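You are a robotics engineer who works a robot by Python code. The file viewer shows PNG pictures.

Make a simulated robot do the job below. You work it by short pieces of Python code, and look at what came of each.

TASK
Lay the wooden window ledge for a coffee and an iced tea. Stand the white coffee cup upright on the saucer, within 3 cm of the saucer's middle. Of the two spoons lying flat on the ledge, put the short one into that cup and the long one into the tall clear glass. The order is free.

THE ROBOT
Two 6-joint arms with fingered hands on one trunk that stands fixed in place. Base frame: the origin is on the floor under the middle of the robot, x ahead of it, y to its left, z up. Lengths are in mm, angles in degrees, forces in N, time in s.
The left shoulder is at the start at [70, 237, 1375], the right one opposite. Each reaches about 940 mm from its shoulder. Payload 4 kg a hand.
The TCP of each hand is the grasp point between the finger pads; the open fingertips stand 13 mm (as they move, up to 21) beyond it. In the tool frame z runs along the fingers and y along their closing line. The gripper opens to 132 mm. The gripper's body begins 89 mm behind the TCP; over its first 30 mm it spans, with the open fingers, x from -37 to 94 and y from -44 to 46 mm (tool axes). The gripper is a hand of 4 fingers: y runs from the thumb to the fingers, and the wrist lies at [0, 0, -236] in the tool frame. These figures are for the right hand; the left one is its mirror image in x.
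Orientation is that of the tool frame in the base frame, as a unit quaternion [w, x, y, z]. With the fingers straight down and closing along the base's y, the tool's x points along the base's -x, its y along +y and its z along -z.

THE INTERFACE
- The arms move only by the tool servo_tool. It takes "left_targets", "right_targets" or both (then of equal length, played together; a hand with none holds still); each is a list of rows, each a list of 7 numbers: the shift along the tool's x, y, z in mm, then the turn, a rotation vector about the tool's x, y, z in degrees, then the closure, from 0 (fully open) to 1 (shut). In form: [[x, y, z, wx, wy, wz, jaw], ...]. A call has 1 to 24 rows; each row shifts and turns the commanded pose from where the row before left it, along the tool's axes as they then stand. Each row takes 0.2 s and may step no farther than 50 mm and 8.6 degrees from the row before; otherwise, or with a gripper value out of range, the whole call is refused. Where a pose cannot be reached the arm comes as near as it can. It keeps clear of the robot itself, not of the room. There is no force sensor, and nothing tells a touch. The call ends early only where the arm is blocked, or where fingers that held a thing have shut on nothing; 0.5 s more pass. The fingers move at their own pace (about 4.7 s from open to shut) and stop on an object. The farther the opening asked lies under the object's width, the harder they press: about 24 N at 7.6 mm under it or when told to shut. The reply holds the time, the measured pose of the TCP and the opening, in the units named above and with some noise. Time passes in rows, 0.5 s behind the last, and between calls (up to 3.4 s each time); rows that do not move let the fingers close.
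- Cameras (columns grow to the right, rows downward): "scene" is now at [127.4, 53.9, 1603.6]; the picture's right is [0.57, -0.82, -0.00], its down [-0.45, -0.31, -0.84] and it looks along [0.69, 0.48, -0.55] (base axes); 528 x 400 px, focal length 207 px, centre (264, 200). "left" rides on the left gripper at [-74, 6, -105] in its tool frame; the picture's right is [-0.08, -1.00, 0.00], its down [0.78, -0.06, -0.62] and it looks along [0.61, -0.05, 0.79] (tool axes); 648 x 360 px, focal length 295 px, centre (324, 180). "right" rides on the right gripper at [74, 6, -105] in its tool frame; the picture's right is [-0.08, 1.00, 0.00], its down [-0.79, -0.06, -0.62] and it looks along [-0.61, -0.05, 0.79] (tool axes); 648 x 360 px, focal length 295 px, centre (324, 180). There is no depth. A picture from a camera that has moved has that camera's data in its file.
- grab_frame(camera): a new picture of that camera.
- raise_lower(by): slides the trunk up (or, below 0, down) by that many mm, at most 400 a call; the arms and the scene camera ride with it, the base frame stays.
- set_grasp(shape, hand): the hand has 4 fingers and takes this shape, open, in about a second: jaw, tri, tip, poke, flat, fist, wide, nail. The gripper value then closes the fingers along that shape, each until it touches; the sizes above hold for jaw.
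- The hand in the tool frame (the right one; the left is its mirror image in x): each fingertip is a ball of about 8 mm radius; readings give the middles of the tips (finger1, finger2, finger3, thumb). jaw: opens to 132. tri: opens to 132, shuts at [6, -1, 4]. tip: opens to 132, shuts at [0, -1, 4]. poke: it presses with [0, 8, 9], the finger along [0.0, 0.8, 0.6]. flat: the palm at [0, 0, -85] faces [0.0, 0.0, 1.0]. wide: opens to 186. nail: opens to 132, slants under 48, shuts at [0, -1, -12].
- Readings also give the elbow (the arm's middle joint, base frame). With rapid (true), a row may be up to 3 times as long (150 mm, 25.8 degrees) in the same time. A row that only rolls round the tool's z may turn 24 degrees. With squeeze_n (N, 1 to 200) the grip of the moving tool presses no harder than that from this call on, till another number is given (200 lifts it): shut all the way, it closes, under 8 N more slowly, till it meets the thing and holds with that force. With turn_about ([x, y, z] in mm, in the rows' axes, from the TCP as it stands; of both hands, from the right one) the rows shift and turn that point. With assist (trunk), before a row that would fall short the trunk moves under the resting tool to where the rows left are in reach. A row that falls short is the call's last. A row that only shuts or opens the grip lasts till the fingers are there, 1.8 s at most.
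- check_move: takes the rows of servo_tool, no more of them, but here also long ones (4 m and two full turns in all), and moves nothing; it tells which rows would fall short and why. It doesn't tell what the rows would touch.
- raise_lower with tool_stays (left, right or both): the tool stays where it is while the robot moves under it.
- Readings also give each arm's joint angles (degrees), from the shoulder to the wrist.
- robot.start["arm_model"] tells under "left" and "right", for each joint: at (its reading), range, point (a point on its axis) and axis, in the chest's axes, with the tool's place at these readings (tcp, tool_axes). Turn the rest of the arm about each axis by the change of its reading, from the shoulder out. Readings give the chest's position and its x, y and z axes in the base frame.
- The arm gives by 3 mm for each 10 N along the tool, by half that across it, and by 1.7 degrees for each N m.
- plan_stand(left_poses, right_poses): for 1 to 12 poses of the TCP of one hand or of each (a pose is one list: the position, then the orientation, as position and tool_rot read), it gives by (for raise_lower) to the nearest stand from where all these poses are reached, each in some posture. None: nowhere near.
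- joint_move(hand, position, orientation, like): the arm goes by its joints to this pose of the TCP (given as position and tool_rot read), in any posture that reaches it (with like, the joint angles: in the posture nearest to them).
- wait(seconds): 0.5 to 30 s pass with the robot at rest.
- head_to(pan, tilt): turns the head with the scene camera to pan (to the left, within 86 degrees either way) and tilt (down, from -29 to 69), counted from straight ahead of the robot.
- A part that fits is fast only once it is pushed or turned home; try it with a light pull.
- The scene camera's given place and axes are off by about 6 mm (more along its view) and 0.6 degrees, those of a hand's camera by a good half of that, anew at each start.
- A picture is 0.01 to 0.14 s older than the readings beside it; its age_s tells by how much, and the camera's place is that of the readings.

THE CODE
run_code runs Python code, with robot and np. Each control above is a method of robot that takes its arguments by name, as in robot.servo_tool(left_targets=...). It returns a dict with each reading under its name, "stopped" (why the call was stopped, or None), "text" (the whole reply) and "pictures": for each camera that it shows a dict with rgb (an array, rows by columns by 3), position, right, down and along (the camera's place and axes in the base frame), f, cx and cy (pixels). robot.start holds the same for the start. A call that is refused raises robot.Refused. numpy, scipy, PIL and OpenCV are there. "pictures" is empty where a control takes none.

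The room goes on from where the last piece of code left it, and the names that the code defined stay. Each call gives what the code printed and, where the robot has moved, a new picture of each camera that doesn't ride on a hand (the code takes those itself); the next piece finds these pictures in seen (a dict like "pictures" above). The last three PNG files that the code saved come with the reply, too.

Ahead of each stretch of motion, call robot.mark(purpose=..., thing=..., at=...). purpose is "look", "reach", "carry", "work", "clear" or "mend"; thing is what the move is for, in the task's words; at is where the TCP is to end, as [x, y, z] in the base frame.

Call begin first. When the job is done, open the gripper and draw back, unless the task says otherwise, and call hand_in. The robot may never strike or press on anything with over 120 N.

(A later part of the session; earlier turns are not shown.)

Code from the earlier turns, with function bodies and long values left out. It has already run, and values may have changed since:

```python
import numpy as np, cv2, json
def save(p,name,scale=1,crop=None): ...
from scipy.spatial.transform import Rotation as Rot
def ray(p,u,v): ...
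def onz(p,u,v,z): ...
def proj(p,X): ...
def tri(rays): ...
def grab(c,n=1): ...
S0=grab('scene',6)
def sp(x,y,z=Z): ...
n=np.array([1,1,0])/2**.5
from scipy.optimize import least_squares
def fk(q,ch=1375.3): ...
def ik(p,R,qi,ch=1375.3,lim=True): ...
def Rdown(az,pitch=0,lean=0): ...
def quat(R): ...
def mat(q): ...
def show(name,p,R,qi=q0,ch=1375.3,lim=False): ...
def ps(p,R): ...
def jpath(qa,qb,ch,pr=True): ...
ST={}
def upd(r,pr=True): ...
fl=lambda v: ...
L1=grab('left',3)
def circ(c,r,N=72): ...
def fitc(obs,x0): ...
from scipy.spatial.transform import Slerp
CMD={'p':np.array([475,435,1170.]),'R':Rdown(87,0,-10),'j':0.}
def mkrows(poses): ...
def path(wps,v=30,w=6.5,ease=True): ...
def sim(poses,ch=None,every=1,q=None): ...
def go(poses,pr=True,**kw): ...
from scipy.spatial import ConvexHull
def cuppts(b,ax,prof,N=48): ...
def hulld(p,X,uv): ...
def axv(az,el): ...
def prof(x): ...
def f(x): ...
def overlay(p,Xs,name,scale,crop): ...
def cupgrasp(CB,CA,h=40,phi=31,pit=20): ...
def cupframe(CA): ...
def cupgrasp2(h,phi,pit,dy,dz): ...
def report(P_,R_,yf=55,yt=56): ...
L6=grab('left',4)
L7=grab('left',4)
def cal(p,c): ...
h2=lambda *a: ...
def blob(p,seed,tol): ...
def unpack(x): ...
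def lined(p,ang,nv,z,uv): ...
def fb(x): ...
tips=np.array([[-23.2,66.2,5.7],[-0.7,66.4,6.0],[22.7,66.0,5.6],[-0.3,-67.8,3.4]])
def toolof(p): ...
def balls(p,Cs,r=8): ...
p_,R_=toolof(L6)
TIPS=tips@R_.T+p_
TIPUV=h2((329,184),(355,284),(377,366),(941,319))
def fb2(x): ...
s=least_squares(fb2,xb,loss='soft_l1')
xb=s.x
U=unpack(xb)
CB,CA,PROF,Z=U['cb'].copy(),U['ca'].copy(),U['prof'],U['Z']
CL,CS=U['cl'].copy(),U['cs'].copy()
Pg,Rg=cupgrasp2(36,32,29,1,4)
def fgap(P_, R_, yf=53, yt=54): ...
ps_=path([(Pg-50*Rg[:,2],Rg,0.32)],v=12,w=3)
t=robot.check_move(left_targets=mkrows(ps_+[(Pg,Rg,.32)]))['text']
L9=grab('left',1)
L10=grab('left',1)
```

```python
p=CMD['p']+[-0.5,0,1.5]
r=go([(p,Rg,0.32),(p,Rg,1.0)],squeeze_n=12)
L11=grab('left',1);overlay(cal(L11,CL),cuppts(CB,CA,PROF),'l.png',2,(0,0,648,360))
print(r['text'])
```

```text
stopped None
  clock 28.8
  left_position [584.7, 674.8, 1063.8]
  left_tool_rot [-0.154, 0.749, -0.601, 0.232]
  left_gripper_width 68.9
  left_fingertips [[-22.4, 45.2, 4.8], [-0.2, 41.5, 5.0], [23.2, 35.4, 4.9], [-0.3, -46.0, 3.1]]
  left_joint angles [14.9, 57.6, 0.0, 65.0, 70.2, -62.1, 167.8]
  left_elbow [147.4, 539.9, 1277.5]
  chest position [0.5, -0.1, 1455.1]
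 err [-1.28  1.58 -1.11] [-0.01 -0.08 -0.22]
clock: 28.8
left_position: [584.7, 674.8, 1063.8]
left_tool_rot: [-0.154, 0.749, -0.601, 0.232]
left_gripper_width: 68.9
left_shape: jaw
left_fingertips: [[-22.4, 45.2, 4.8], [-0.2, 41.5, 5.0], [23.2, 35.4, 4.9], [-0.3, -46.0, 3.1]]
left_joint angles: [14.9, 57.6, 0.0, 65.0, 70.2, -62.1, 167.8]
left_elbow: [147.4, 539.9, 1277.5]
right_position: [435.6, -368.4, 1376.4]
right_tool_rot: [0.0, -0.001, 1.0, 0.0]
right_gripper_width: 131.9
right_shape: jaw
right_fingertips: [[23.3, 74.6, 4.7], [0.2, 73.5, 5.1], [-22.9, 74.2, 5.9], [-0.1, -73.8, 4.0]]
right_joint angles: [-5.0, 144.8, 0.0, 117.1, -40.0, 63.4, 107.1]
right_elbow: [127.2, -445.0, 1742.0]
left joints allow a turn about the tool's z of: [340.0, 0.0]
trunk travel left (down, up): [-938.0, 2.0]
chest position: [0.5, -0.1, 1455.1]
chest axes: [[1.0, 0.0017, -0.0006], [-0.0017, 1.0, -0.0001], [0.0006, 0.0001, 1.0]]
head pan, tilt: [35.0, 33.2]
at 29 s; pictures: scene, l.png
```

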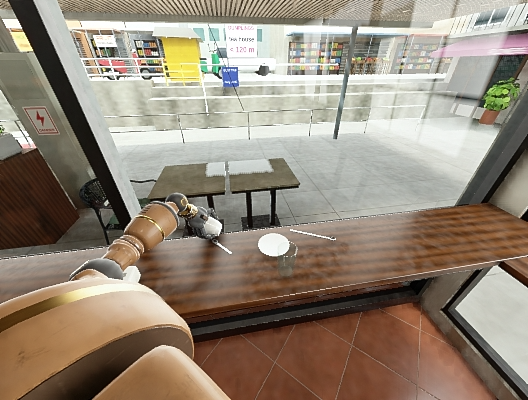

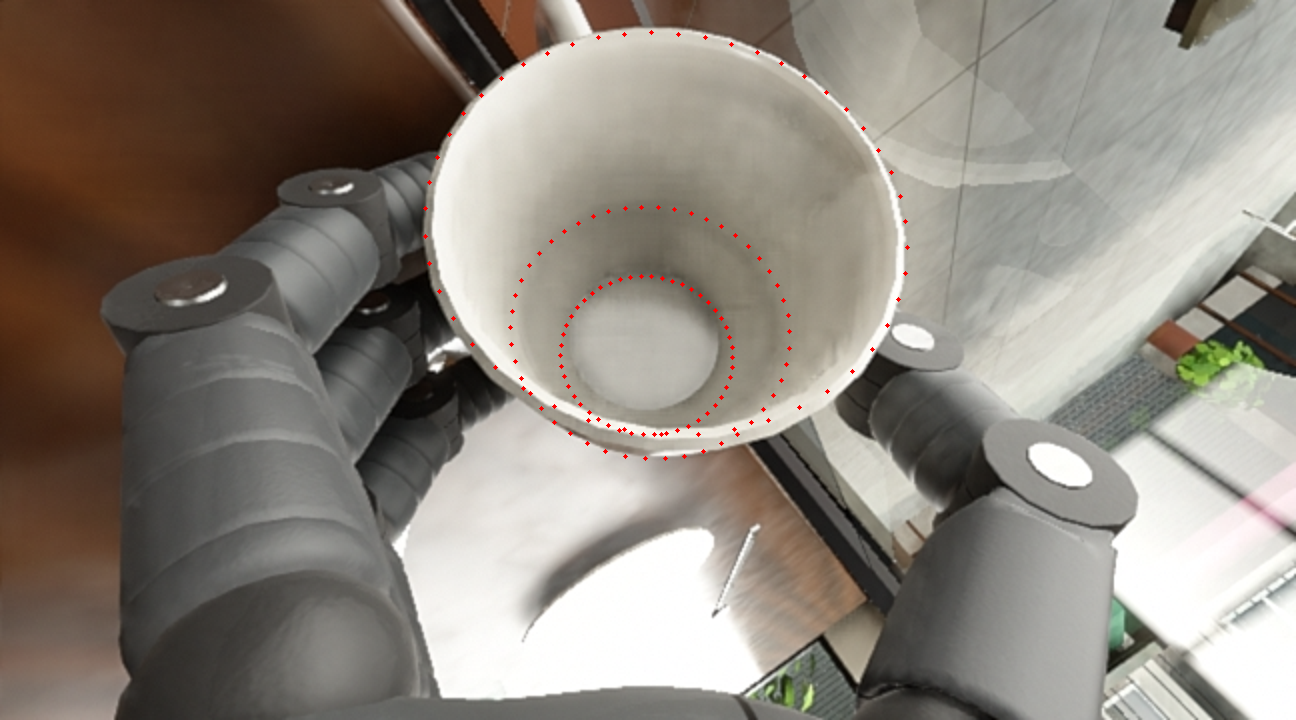

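```python
robot.mark(purpose='carry',thing='white coffee cup',at=[684,400,1062])
p0=CMD['p'].copy()
ps_=path([(p0+[0,0,20]-2*n,Rg,1),(p0+[0,0,48]-9*n,Rg,1)],v=10)
sim(ps_);t=robot.check_move(left_targets=mkrows(ps_))['text'];print(t)
if t.startswith('every'):
    r=go(ps_)
    L12=grab('left',1);save(L12,'l.png',2)
    S12=grab('scene',1);save(S12,'s.png',8,(170,190,310,290))
```

```text
0 [ 585.78  673.01 1069.83] [ 15.  58.   0.  66.  70. -62. 168.] e0.0 el [ 149.  541. 1280.] wr [ 460.  685. 1269.] 
1 [ 585.07  672.31 1079.57] [ 14.  59.   0.  67.  71. -63. 169.] e0.0 el [ 146.  544. 1285.] wr [ 459.  684. 1279.] 
2 [ 584.08  671.32 1089.21] [ 14.  60.   0.  68.  72. -63. 170.] e0.0 el [ 143.  548. 1290.] wr [ 458.  683. 1289.] 
3 [ 582.62  669.86 1098.76] [ 13.  62.   0.  70.  73. -63. 172.] e0.0 el [ 139.  552. 1296.] wr [ 457.  681. 1298.] 
4 [ 580.71  667.95 1108.22] [ 12.  63.   0.  71.  74. -64. 173.] e0.0 el [ 135.  556. 1303.] wr [ 455.  680. 1308.] BAD
5 [ 579.62  666.85 1112.91] [ 12.  64.   0.  72.  74. -63. 174.] e0.0 el [ 132.  558. 1307.] wr [ 454.  678. 1313.] BAD
every row is in reach
left fingertips at the last pose, as now bent (base frame): [[541.0, 679.0, 1082.0], [547.0, 657.0, 1087.0], [556.0, 636.0, 1094.0], [619.0, 677.0, 1134.0]]
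stopped None
  clock 30.5
  left_position [581.0, 668.4, 1111.9]
  left_tool_rot [-0.153, 0.746, -0.604, 0.233]
  left_gripper_width 68.9
  left_fingertips [[-22.4, 45.2, 4.8], [-0.2, 41.5, 5.0], [23.2, 35.4, 4.9], [-0.3, -46.0, 3.1]]
  left_joint angles [12.1, 63.7, 0.0, 71.7, 74.3, -63.8, 172.9]
  left_elbow [131.1, 559.0, 1306.0]
  chest position [1.0, 0.1, 1455.1]
 err [ 1.38  1.55 -1.01] [-0.06  0.2   0.2 ]
at 31 s; pictures: scene, l.png, s.png
```

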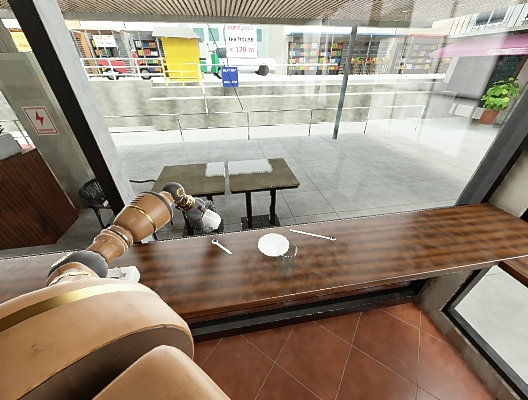

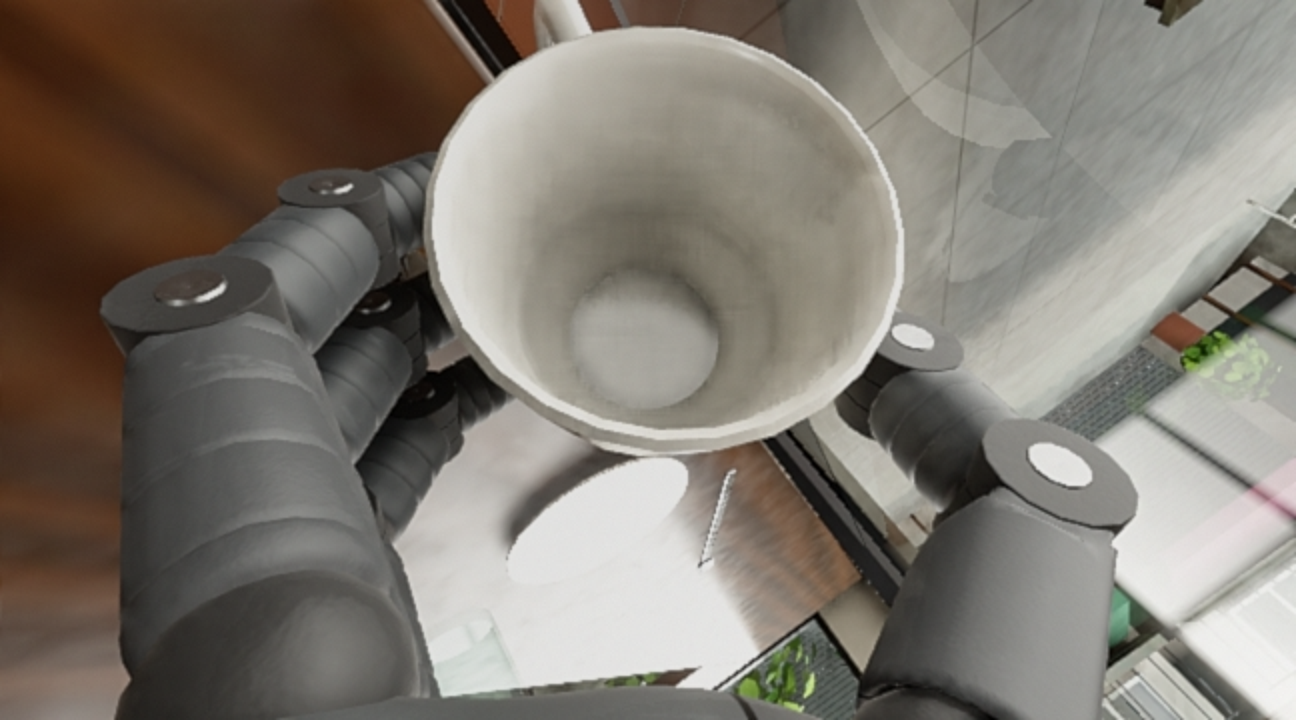

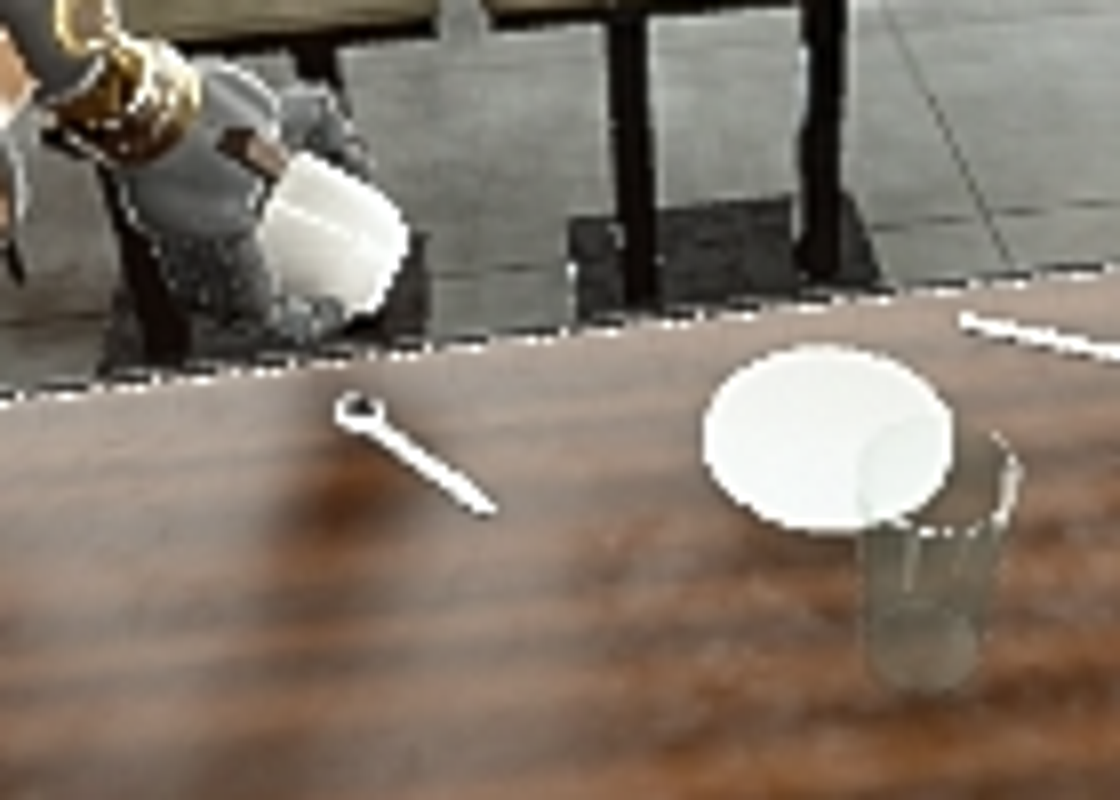

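```python
def fitcup(L,rim,bot,b0,a0):
    Lc=cal(L,CL);az=np.degrees(np.arctan2(a0[1],a0[0]));el=np.degrees(np.arcsin(a0[2]))
    def f(x):
        a=Rot.from_rotvec(x[3:6]).apply(a0)
        return np.r_[hulld(Lc,cuppts(x[:3],a,[PROF[2]]),rim),hulld(Lc,cuppts(x[:3],a,[(HB,RB)]),bot),x[3:6]@a0*100]
    s=least_squares(f,np.r_[b0,0,0,0],x_scale=[1,1,1,.02,.02,.02]);return s.x[:3],Rot.from_rotvec(s.x[3:6]).apply(a0),np.abs(s.fun).mean()
# inner bottom from the first view
b1=np.array([(443,600),(470,510),(490,695),(590,735),(680,695),(722,610)])/6+[260,0]
s=least_squares(lambda x:hulld(cal(L1,CL),circ([U['c1'][0],U['c1'][1],Z+x[0]],x[1]),b1),[5,21]);HB,RB=s.x;print('inner bottom',HB,RB,s.fun)
rim12=h2((423,230),(437,160),(480,95),(560,44),(660,26),(770,50),(850,110),(895,180),(905,260),(885,335),(835,400),(760,440),(680,452),(600,440),(520,400),(455,330))
bot12=h2((570,340),(590,292),(640,270),(695,288),(719,342),(698,392),(648,409),(593,390))
p_,R_=toolof(L12)
b,a,e=fitcup(L12,rim12,bot12,CB+p_-Pg,CA);bT=R_.T@(b-p_);aT=R_.T@a
print('in tool',bT,aT,e,'planned',Rg.T@(CB-p0),Rg.T@CA)
# glass
g6=h2((693,495),(705,475),(735,461),(758,464),(800,520),(845,580),(872,618),(715,548),(745,620),(768,668))
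g7=h2((531,558),(550,536),(580,527),(598,536),(630,600),(668,672),(545,610),(565,680))
gS=np.array([(395,330),(400,500),(405,680),(440,765),(520,790),(600,750),(640,560),(695,340),(660,270),(560,235),(450,255)])/14+[250,208]
gSr=np.array([(612,428),(660,412),(680,300),(630,265),(400,350),(430,405)])/14+[250,208]
def fg(x):
    X=np.r_[circ([x[0],x[1],Z],x[2]),circ([x[0],x[1],Z+x[3]],x[4])]
    return np.r_[hulld(cal(L6,CL),X,g6),hulld(cal(L7,CL),X,g7),hulld(cal(S0,CS),X,gS),hulld(cal(S0,CS),X[72:],gSr)]
s=least_squares(fg,[597,280,28,125,35]);G=s.x;print('glass',G,np.abs(s.fun).mean())
GX=np.r_[circ([G[0],G[1],Z],G[2]),circ([G[0],G[1],Z+G[3]],G[4])]
SAUC=U['sau'].copy()
overlay(cal(L6,CL),np.r_[GX,circ(SAUC[:3],SAUC[3])],'l.png',4,(320,110,500,360));overlay(cal(S12,CS),np.r_[GX,circ(SAUC[:3],SAUC[3])],'s.png',14,(250,220,320,285))
```

```text
inner bottom 5.7075834880186855 20.9175121484276 [-0.38  0.29 -0.44  0.58  0.08 -0.12]
in tool [28.5  -0.39 28.11] [-0.84 -0.02 -0.54] 0.5801709551166202 planned [29.39 -0.65 26.49] [-0.87  0.   -0.48]
glass [596.01 286.16  29.24 128.31  35.62] 0.5525370925698115
at 31 s; pictures: l.png, s.png
```

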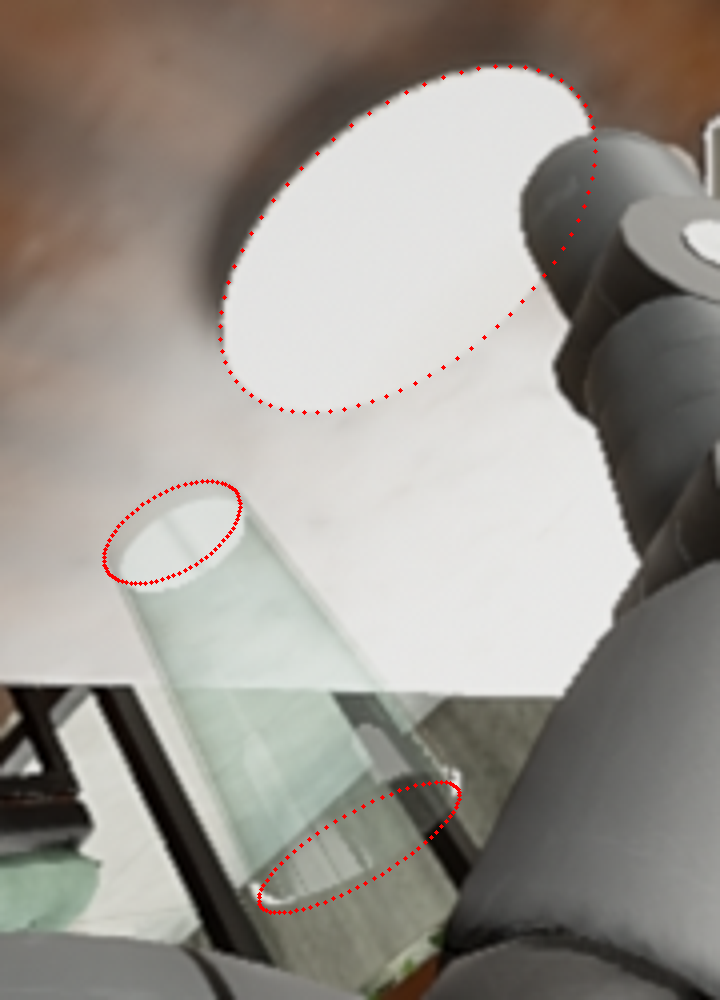

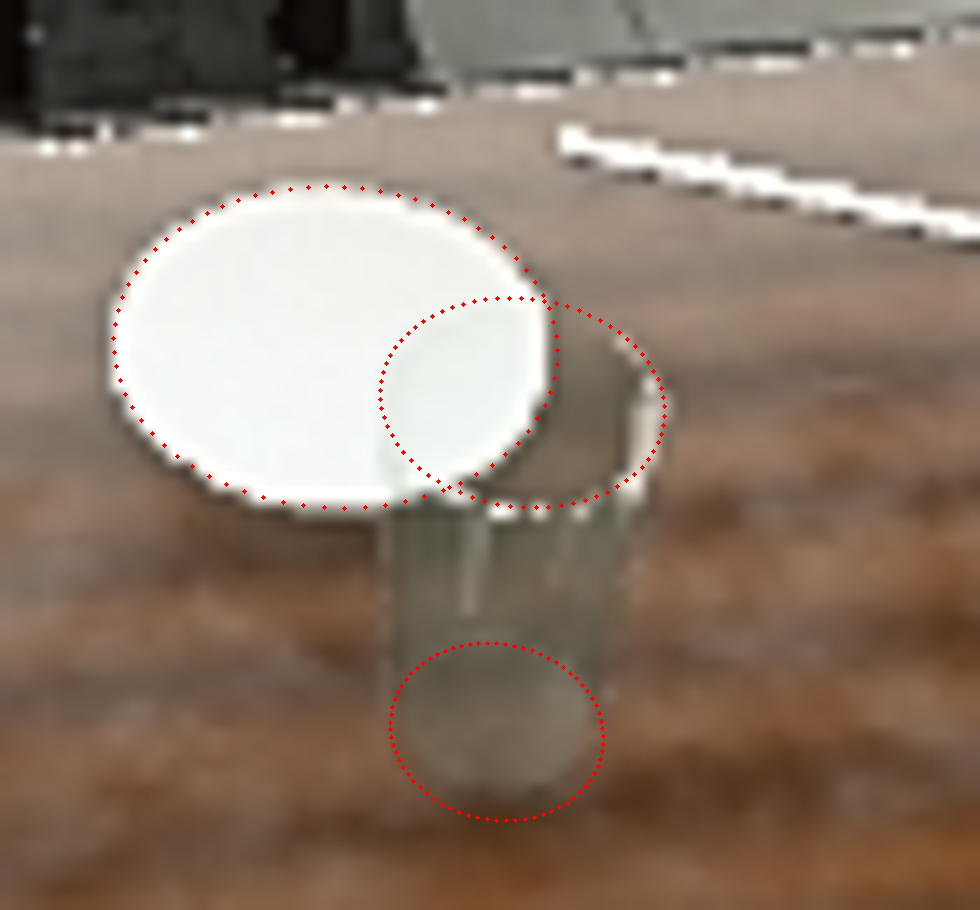

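```python
def upright(az):
    R=Rdown(az,-58);v=R@aT;ax=np.cross(v,[0,0,1.]);return Rot.from_rotvec(ax/np.linalg.norm(ax)*np.arcsin(np.linalg.norm(ax))).as_matrix()@R
Rp=upright(150)
def placeat(zb): return np.array([SAUC[0],SAUC[1],zb])-Rp@bT
hd=np.array([0,.42,.9]);hd-=aT*(hd@aT);hd/=np.linalg.norm(hd)
CUPT=np.r_[cuppts(bT,aT,PROF,16),[bT+20*aT+74*hd,bT+58*aT+80*hd]]
HAND=np.array([[x,y,z] for x in(-40,40) for y in(-46,46) for z in(-89,-138,-236)]+[[x,y,-45] for x in(-35,35) for y in (74,)]+[[x,-74,-47] for x in(-12,12)]+[[-96,y,z] for y in(-15,25) for z in(-95,-125)])
def clear(poses,extra,every=2):
    for i,(p,R,j) in enumerate(poses):
        W=np.r_[HAND,extra]@R.T+p;low=W[W[:,2]<Z+G[3]+15]
        dg=np.hypot(*(low[:,:2]-G[:2]).T).min()-G[4] if len(low) else 999
        if i%every==0 or i==len(poses)-1: print(i,'nmax %.0f zmin %.0f glass %.0f'%((W@n).max(),W[:,2].min(),dg))
sl=lambda Ra,Rb,s:Slerp([0,1],Rot.from_matrix([Ra,Rb]))(s).as_matrix()
ps_=path([([565,625,1135],sl(Rg,Rp,.12),1),([610,490,1135],sl(Rg,Rp,.68),1),(placeat(1070)+[-8,8,0],Rp,1),(placeat(1040),Rp,1)],v=22,w=6.5)
sim(ps_,every=2);clear(ps_,CUPT);t=robot.check_move(left_targets=mkrows(ps_))['text'];print(t)
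```

```text
0 [ 575.41  657.4  1118.93] [  7.  67.   0.  76.  77. -60. 174.] e0.0 el [ 119.  566. 1319.] wr [ 446.  668. 1316.] BAD
1 [ 567.76  638.97 1130.62] [ -2.  74.   0.  83.  82. -52. 174.] e0.0 el [  97.  581. 1356.] wr [ 432.  649. 1324.] BAD
2 [ 565.01  622.66 1135.  ] [-11.  81.   0.  88.  87. -42. 172.] e0.0 el [  90.  591. 1394.] wr [ 423.  633. 1324.] BAD
4 [ 567.47  594.48 1135.  ] [-22.  90.   0.  93.  91. -27. 166.] e2.1 el [  99.  595. 1444.] wr [ 416.  607. 1314.] BAD
5 [ 570.12  581.59 1135.  ] [-23.  90.   0.  95.  88. -25. 163.] e2.9 el [  98.  595. 1443.] wr [ 414.  597. 1309.] BAD
6 [ 573.58  569.28 1135.  ] [-24.  90.   0.  96.  86. -22. 159.] e2.3 el [  98.  595. 1443.] wr [ 412.  588. 1304.] BAD
8 [ 582.47  545.87 1135.  ] [-19.  83.   0.  98.  80. -25. 147.] e0.0 el [  84.  592. 1402.] wr [ 409.  573. 1294.] 
10 [ 593.3   523.04 1135.  ] [-13.  74.   0.  99.  78. -29. 130.] e0.0 el [  79.  582. 1354.] wr [ 414.  561. 1284.] 
12 [ 605.21  499.63 1135.  ] [ -8.  67.   0.  98.  79. -33. 112.] e0.0 el [  82.  568. 1315.] wr [ 423.  551. 1276.] 
14 [ 619.77  473.83 1133.97] [ -2.  60.   0.  97.  79. -38.  94.] e0.0 el [  94.  548. 1277.] wr [ 437.  539. 1269.] 
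16 [ 642.31  445.39 1127.94] [  5.  51.   0.  93.  77. -45.  76.] e0.0 el [ 120.  517. 1236.] wr [ 462.  526. 1258.] 
18 [ 664.84  420.7  1116.82] [ 11.  44.   0.  88.  76. -51.  58.] e0.0 el [ 150.  486. 1209.] wr [ 490.  516. 1245.] 
20 [ 679.08  405.89 1091.51] [ 14.  39.   0.  83.  75. -53.  46.] e0.0 el [ 169.  461. 1192.] wr [ 508.  508. 1219.] 
21 [ 681.49  403.61 1079.15] [ 15.  37.   0.  81.  75. -53.  44.] e0.0 el [ 172.  454. 1188.] wr [ 511.  506. 1207.] 
0 nmax 928 zmin 1038 glass 294
2 nmax 898 zmin 1057 glass 260
4 nmax 883 zmin 1062 glass 231
6 nmax 881 zmin 1068 glass 205
8 nmax 879 zmin 1075 glass 181
10 nmax 875 zmin 1083 glass 159
12 nmax 867 zmin 1088 glass 137
14 nmax 855 zmin 1088 glass 113
16 nmax 843 zmin 1084 glass 71
18 nmax 835 zmin 1076 glass 50
20 nmax 835 zmin 1052 glass 39
21 nmax 835 zmin 1040 glass 38
left hand would fall short: row 5 (row 5: the arm can't take that pose from this posture; short by 13.0 mm and 7.0 degrees; another posture of the arm reaches the last pose; with assist the robot looks for a place from which the rows are in reach)
left fingertips at the last pose, as now bent (base frame): [[719.0, 435.0, 1095.0], [706.0, 438.0, 1075.0], [692.0, 439.0, 1056.0], [661.0, 363.0, 1078.0]]
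at 31 s; pictures: scene
```

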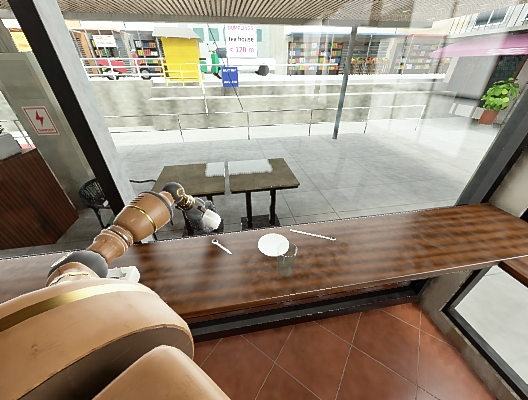

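```python
qa=np.array(ST['left_joint angles']);qa,_=ik(CMD['p'],CMD['R'],qa,1455,False)
qb=show('end',placeat(1068)+[-8,8,0],Rp,np.array([14,39,0,83,75,-53,46.]),1455)
def jposes(qa,qb,N,j,bump=np.zeros(7),ch=1455):
    wt=np.ones(N);wt[0]=.5;s=np.cumsum(wt)/wt.sum()
    return [fk(qa+(qb-qa)*x+bump*np.sin(np.pi*x),ch)[:2]+(j,) for x in s]
ps_=jposes(qa,qb,19,1,np.array([-4,1,0,6,0,0,0.]))
ps_+=[(placeat(1057)+[-3,3,0],Rp,1),(placeat(1046),Rp,1),(placeat(1040),Rp,1)]
sim(ps_,every=2);clear(ps_,CUPT,1);rows=np.array(mkrows(ps_));print(np.linalg.norm(rows[:,:3],axis=1),np.linalg.norm(rows[:,3:6],axis=1))
t=robot.check_move(left_targets=mkrows(ps_))['text'];print(t)
```

```text
end [ 13.64  41.2    0.    84.77  76.68 -53.53  47.84] 0.0 elbow [ 163.69  472.65 1200.59] wrist [ 502.58  513.67 1234.65] n 450 719
0 [ 582.28  657.64 1110.37] [ 11.  63.   0.  73.  74. -63. 170.] e0.0 el [ 132.  557. 1303.] wr [ 455.  672. 1309.] 
2 [ 591.67  620.72 1101.46] [ 10.  61.   0.  76.  75. -62. 157.] e0.0 el [ 131.  550. 1291.] wr [ 460.  648. 1296.] 
4 [ 599.58  584.78 1094.79] [  9.  59.   0.  79.  75. -61. 143.] e0.0 el [ 131.  544. 1278.] wr [ 464.  624. 1285.] 
6 [ 606.88  551.11 1090.54] [  9.  57.   0.  82.  75. -60. 129.] e0.0 el [ 131.  536. 1266.] wr [ 467.  602. 1274.] 
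8 [ 614.54  520.61 1088.71] [  9.  54.   0.  84.  75. -59. 116.] e0.0 el [ 132.  528. 1254.] wr [ 470.  583. 1265.] 
10 [ 623.36  493.69 1089.1 ] [  9.  52.   0.  85.  76. -58. 102.] e0.0 el [ 135.  519. 1242.] wr [ 474.  566. 1258.] 
12 [ 633.8   470.14 1091.43] [ 10.  49.   0.  86.  76. -57.  89.] e0.0 el [ 139.  509. 1230.] wr [ 479.  551. 1251.] 
14 [ 645.92  449.3  1095.37] [ 11.  47.   0.  86.  76. -56.  75.] e0.0 el [ 146.  497. 1220.] wr [ 486.  538. 1245.] 
16 [ 659.37  430.17 1100.66] [ 12.  44.   0.  85.  76. -55.  61.] e0.0 el [ 154.  485. 1210.] wr [ 494.  526. 1239.] 
18 [ 673.49  411.61 1107.15] [ 14.  41.   0.  85.  77. -54.  48.] e0.0 el [ 164.  473. 1201.] wr [ 503.  514. 1235.] 
20 [ 681.49  403.61 1085.15] [ 15.  38.   0.  82.  75. -53.  45.] e0.0 el [ 172.  456. 1189.] wr [ 511.  506. 1213.] 
21 [ 681.49  403.61 1079.15] [ 15.  37.   0.  81.  75. -53.  44.] e0.0 el [ 172.  454. 1188.] wr [ 511.  506. 1207.] 
0 nmax 933 zmin 1029 glass 294
1 nmax 925 zmin 1025 glass 275
2 nmax 916 zmin 1022 glass 256
3 nmax 908 zmin 1020 glass 238
4 nmax 902 zmin 1019 glass 220
5 nmax 895 zmin 1019 glass 202
6 nmax 890 zmin 1019 glass 185
7 nmax 885 zmin 1021 glass 170
8 nmax 880 zmin 1024 glass 150
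9 nmax 875 zmin 1027 glass 134
10 nmax 870 zmin 1032 glass 119
11 nmax 865 zmin 1037 glass 106
12 nmax 859 zmin 1042 glass 95
13 nmax 854 zmin 1046 glass 85
14 nmax 848 zmin 1049 glass 76
15 nmax 843 zmin 1053 glass 68
16 nmax 841 zmin 1057 glass 60
17 nmax 838 zmin 1062 glass 51
18 nmax 835 zmin 1068 glass 44
19 nmax 835 zmin 1057 glass 40
20 nmax 835 zmin 1046 glass 38
21 nmax 835 zmin 1040 glass 38
[ 9.92 19.71 19.42 18.98 18.42 17.74 16.98 16.16 15.34 14.54 13.81 13.19
 12.69 12.33 12.1  12.   11.99 12.05 12.16 13.08 11.79  6.  ] [3.98 7.92 7.85 7.76 7.64 7.52 7.38 7.24 7.1  6.96 6.82 6.7  6.58 6.48
 6.4  6.33 6.28 6.25 6.23 0.   0.   0.  ]
every row is in reach
left fingertips at the last pose, as now bent (base frame): [[719.0, 434.0, 1095.0], [706.0, 438.0, 1076.0], [692.0, 438.0, 1056.0], [661.0, 362.0, 1079.0]]
at 31 s; pictures: scene
```

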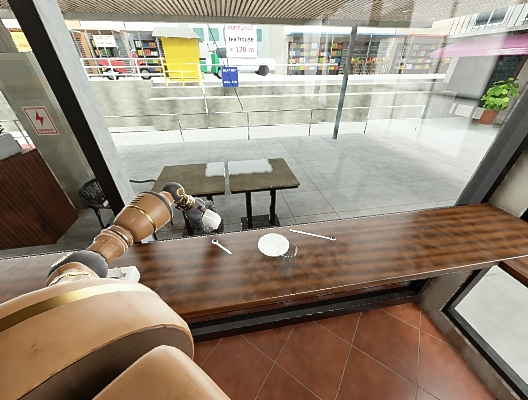

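```python
zs=np.interp(np.arange(19),[0,2,5,10,15,18],[1114,1120,1125,1125,1118,1107])
ps_=[(np.r_[p[:2],zs[i]] if i<19 else p,R,j) for i,(p,R,j) in enumerate(ps_)]
sim(ps_,every=3);clear(ps_,CUPT,2)
t=robot.check_move(left_targets=mkrows(ps_))['text'];print(t)
if t.startswith('every'):
    r=go(ps_)
    L13=grab('left',2);S13=grab('scene',2)
    p_,R_=toolof(L13);X=np.r_[cuppts(p_+R_@bT,R_@aT,PROF),circ(SAUC[:3],SAUC[3])]
    overlay(cal(L13,CL),X,'l.png',2,(0,0,648,360));overlay(cal(S13,CS),X,'s.png',10,(220,195,320,285))
```

```text
0 [ 582.28  657.64 1114.  ] [ 11.  64.   0.  73.  74. -63. 171.] e0.0 el [ 132.  558. 1305.] wr [ 455.  672. 1313.] 
3 [ 595.76  602.54 1121.67] [ 10.  62.   0.  80.  76. -63. 152.] e0.0 el [ 129.  554. 1298.] wr [ 462.  636. 1314.] 
6 [ 606.88  551.11 1125.  ] [  9.  60.   0.  85.  77. -62. 133.] e0.0 el [ 129.  548. 1285.] wr [ 467.  602. 1309.] 
9 [ 618.76  506.7  1125.  ] [  9.  57.   0.  88.  77. -60. 113.] e0.0 el [ 133.  536. 1267.] wr [ 472.  574. 1298.] 
12 [ 633.8   470.14 1122.2 ] [ 10.  52.   0.  89.  77. -58.  92.] e0.0 el [ 140.  520. 1245.] wr [ 479.  551. 1282.] 
15 [ 652.52  439.6  1118.  ] [ 12.  47.   0.  88.  77. -56.  71.] e0.0 el [ 150.  499. 1223.] wr [ 490.  532. 1262.] 
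18 [ 673.49  411.61 1107.  ] [ 14.  41.   0.  85.  77. -54.  48.] e0.0 el [ 164.  473. 1201.] wr [ 503.  514. 1235.] 
21 [ 681.49  403.61 1079.15] [ 15.  37.   0.  81.  75. -53.  44.] e0.0 el [ 172.  454. 1188.] wr [ 511.  506. 1207.] 
0 nmax 933 zmin 1032 glass 294
2 nmax 916 zmin 1041 glass 256
4 nmax 902 zmin 1047 glass 220
6 nmax 890 zmin 1054 glass 185
8 nmax 880 zmin 1060 glass 155
10 nmax 870 zmin 1067 glass 131
12 nmax 859 zmin 1073 glass 111
14 nmax 848 zmin 1073 glass 94
16 nmax 841 zmin 1071 glass 61
18 nmax 835 zmin 1068 glass 44
20 nmax 835 zmin 1046 glass 38
21 nmax 835 zmin 1040 glass 38
every row is in reach
left fingertips at the last pose, as now bent (base frame): [[719.0, 435.0, 1095.0], [706.0, 438.0, 1075.0], [692.0, 439.0, 1056.0], [661.0, 363.0, 1078.0]]
stopped None
  clock 35.5
  left_position [679.4, 404.5, 1078.5]
  left_tool_rot [0.461, 0.223, 0.848, -0.134]
  left_gripper_width 68.9
  left_fingertips [[-23.0, 43.6, 4.6], [-0.2, 41.5, 5.0], [23.2, 35.4, 4.9], [-0.3, -46.0, 3.1]]
  left_joint angles [14.5, 37.5, 0.0, 80.9, 75.4, -52.9, 43.7]
  left_elbow [170.7, 456.6, 1188.4]
  chest position [-2.3, 1.2, 1454.5]
 err [-2.09  0.89 -0.65] [ 0.09 -0.05  0.15]
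at 36 s; pictures: scene, l.png, s.png
```

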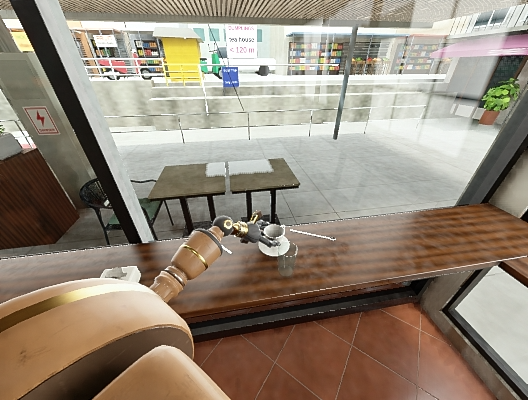

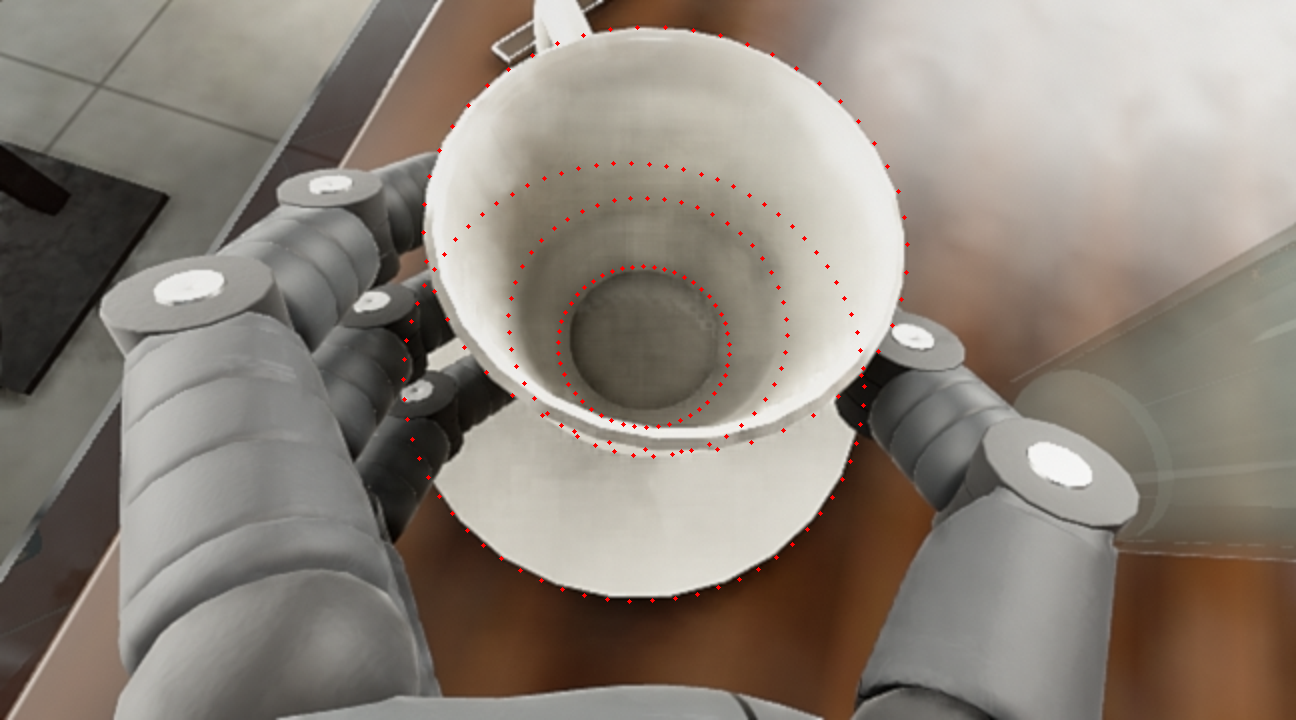

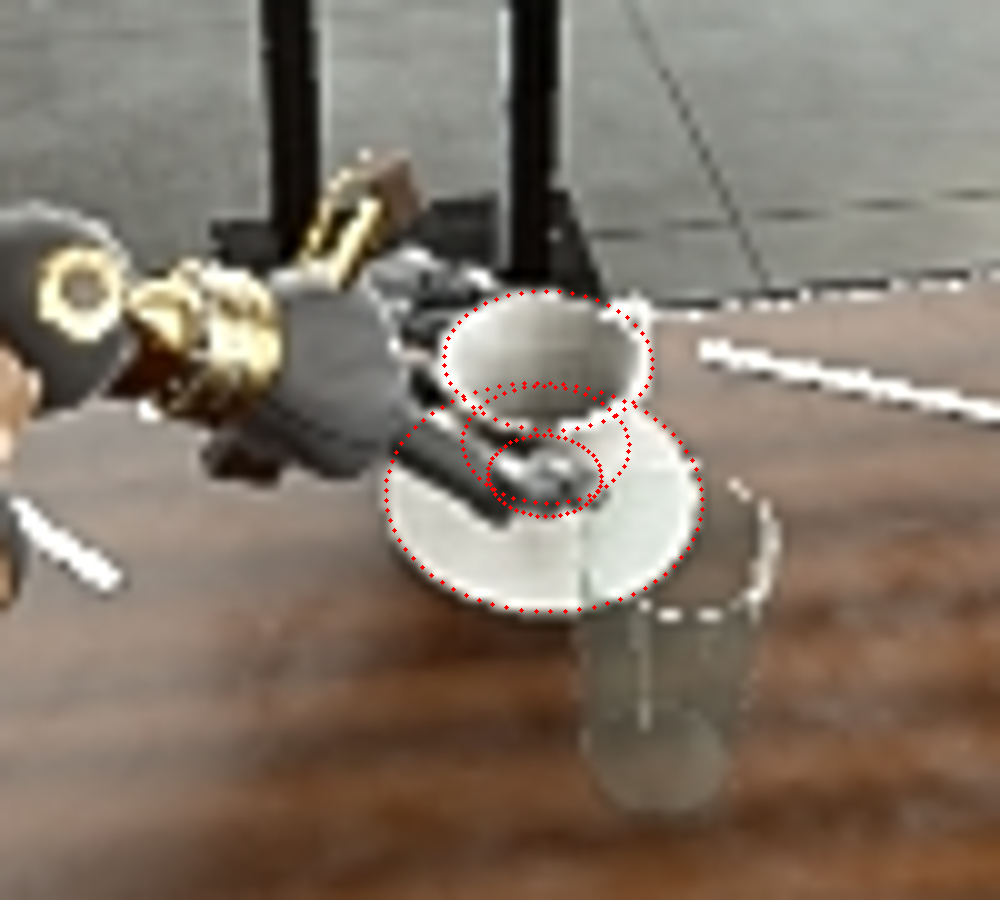

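```python
r=go([(placeat(z),Rp,1) for z in (1035,1030,1027,1025,1023.5)])
L14=grab('left',2);S14=grab('scene',2)
p_,R_=toolof(L14);X=np.r_[cuppts(p_+R_@bT,R_@aT,PROF),circ(SAUC[:3],SAUC[3])];print(p_+R_@bT,R_@aT)
overlay(cal(L14,CL),X,'l.png',2,(0,0,648,360))
```

```text
stopped None
  clock 36.7
  left_position [680.2, 404.2, 1065.4]
  left_tool_rot [0.462, 0.223, 0.848, -0.133]
  left_gripper_width 68.8
  left_fingertips [[-22.9, 45.0, 4.4], [-0.2, 41.5, 5.0], [23.2, 35.4, 4.9], [-0.3, -46.0, 3.1]]
  left_joint angles [14.4, 36.6, 0.0, 79.2, 75.9, -52.1, 41.5]
  left_elbow [173.1, 451.6, 1185.7]
  chest position [0.4, -0.2, 1454.7]
 err [-1.29  0.59  2.75] [-0.03 -0.12  0.22]
[ 689.07  397.51 1026.92] [-0. -0.  1.]
at 37 s; pictures: scene, l.png
```

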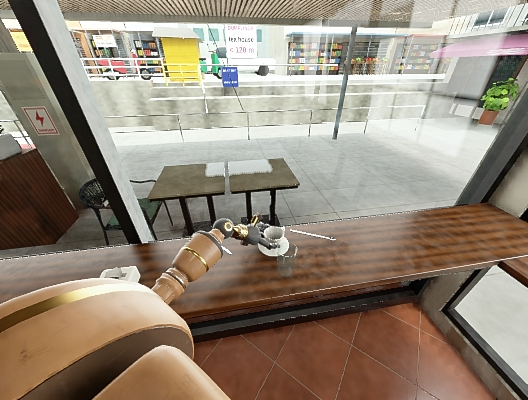

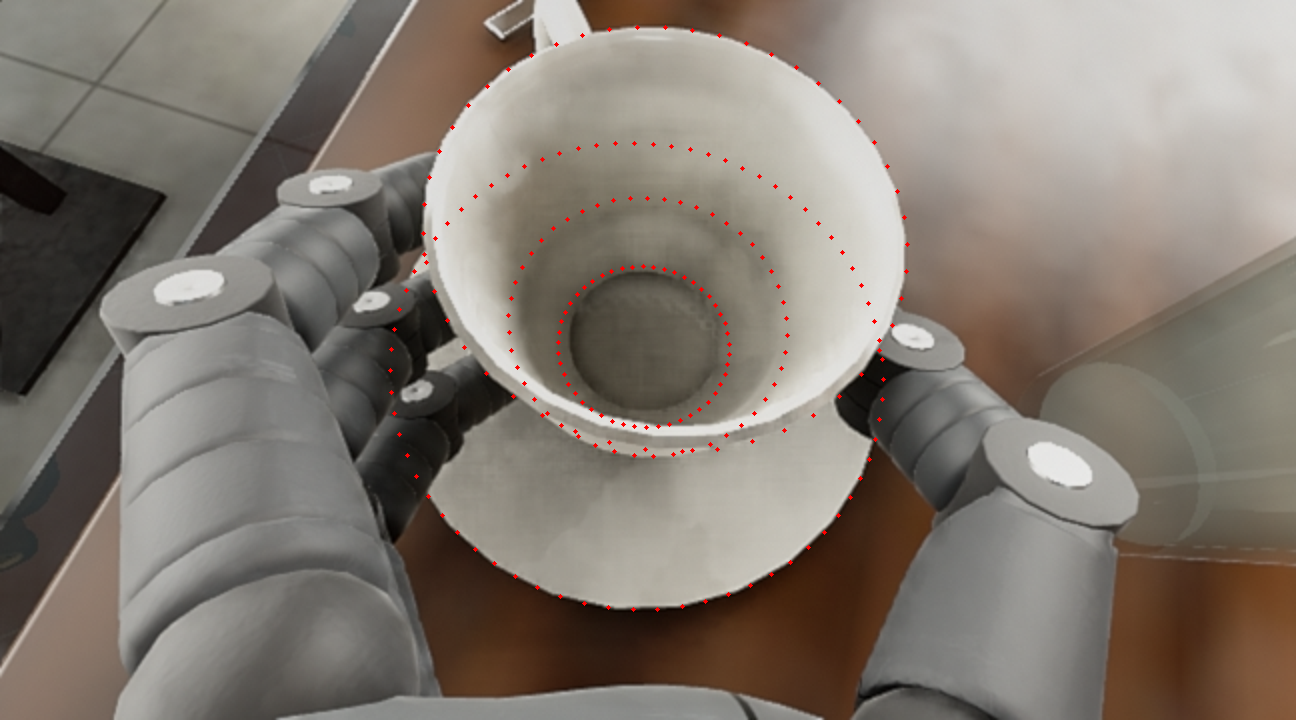

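```python
robot.mark(purpose='clear',thing='white coffee cup',at=fl(placeat(1026)-75*Rp[:,2]))
r=go([(placeat(1026),Rp,0.21),(placeat(1026),Rp,0.21)])
L15=grab('left',1)
overlay(cal(L15,CL),X,'l.png',2,(0,0,648,360))
```

```text
stopped None
  clock 37.6
  left_position [681.4, 404.2, 1064.2]
  left_tool_rot [0.461, 0.223, 0.848, -0.135]
  left_gripper_width 80.9
  left_fingertips [[-23.4, 50.7, 5.1], [0.2, 50.4, 5.5], [23.1, 46.1, 5.0], [-0.4, -52.0, 4.0]]
  left_joint angles [14.3, 36.6, 0.0, 79.3, 75.8, -52.2, 41.6]
  left_elbow [168.7, 452.2, 1183.9]
  chest position [-0.3, -0.8, 1455.0]
 err [-0.09  0.59 -0.95] [ 0.19 -0.08  0.09]
at 38 s; pictures: scene, l.png
```

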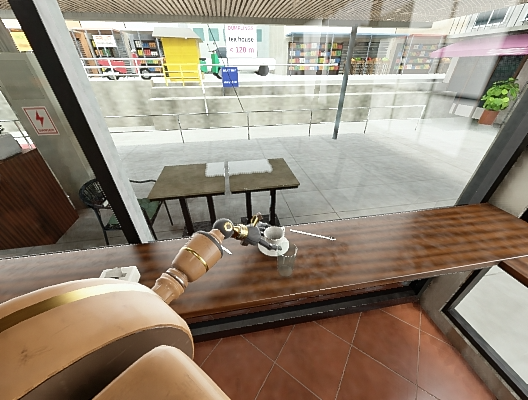

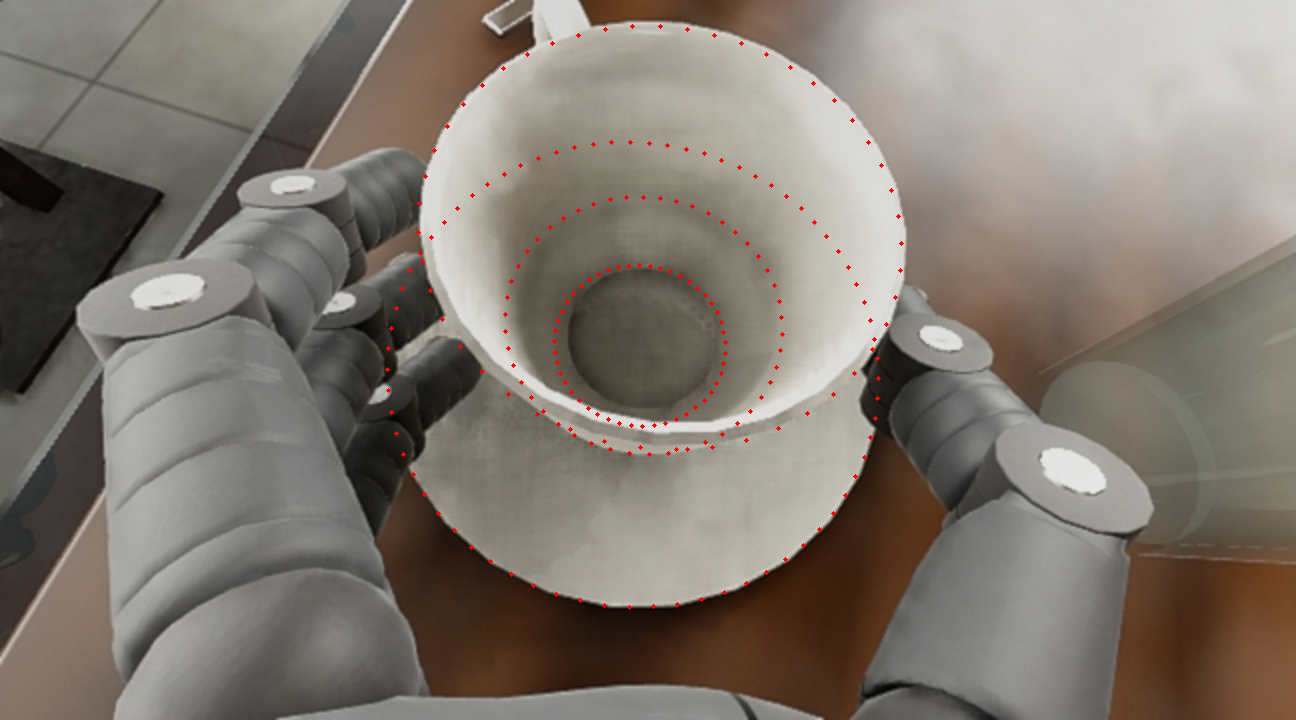

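```python
p0=CMD['p'].copy();zz=Rp[:,2]
ps_=[(p0-d*zz,Rp,.21) for d in (3,9,19,32)]
sv=dict(CMD);CMD['p']=ps_[-1][0]
ps_+=path([(p0-65*zz+[0,3,2],Rp,.21),([605,475,1130],Rdown(140,-48),.21)],v=18,ease=False);CMD.update(sv)
sim(ps_,every=2);clear(ps_,np.array([[0,-72,4],[23,68,5]]),2)
t=robot.check_move(left_targets=mkrows(ps_))['text'];print(t)
if t.startswith('every'):
    r=go(ps_)
    L16=grab('left',3);S16=grab('scene',3)
    overlay(cal(L16,CL),np.r_[X,GX],'l.png',2,(0,0,648,360));overlay(cal(S16,CS),X,'s.png',10,(220,195,320,285))
```

```text
0 [ 679.32  404.91 1066.76] [ 14.  37.   0.  80.  76. -52.  42.] e0.0 el [ 170.  452. 1185.] wr [ 508.  507. 1194.] 
2 [ 667.76  411.81 1075.4 ] [ 12.  40.   0.  82.  78. -51.  44.] e0.0 el [ 157.  465. 1192.] wr [ 497.  514. 1203.] 
4 [ 647.37  424.21 1091.3 ] [  8.  45.   0.  87.  82. -50.  46.] e0.0 el [ 135.  490. 1208.] wr [ 476.  526. 1219.] 
6 [ 628.22  441.11 1107.82] [  5.  51.   0.  89.  87. -50.  45.] e0.0 el [ 122.  515. 1234.] wr [ 464.  546. 1241.] 
8 [ 611.95  462.57 1122.97] [  7.  55.   0.  87.  91. -58.  41.] e0.0 el [ 127.  532. 1258.] wr [ 467.  574. 1273.] 
9 [ 605.  475. 1130.] [  9.  57.   0.  85.  92. -63.  39.] e0.0 el [ 132.  537. 1267.] wr [ 470.  588. 1288.] 
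0 nmax 834 zmin 1043 glass 39
2 nmax 831 zmin 1052 glass 37
4 nmax 825 zmin 1068 glass 41
6 nmax 825 zmin 1085 glass 56
8 nmax 832 zmin 1102 glass 84
9 nmax 837 zmin 1110 glass 101
every row is in reach
left fingertips at the last pose, as now bent (base frame): [[658.0, 509.0, 1144.0], [646.0, 517.0, 1126.0], [634.0, 528.0, 1109.0], [568.0, 426.0, 1127.0]]
stopped None
  clock 40.6
  left_position [605.4, 475.1, 1129.8]
  left_tool_rot [0.381, 0.313, 0.859, -0.14]
  left_gripper_width 103.5
  left_fingertips [[-22.9, 60.0, 4.9], [-0.3, 60.2, 5.6], [22.9, 60.3, 5.0], [0.2, -62.2, 4.1]]
  left_joint angles [9.0, 57.2, 0.0, 85.1, 92.2, -63.0, 39.0]
  left_elbow [131.2, 537.4, 1267.2]
  chest position [-0.3, -0.7, 1455.0]
 err [ 0.4  0.1 -0.2] [ 0.15  0.12 -0.02]
at 41 s; pictures: scene, l.png, s.png
```

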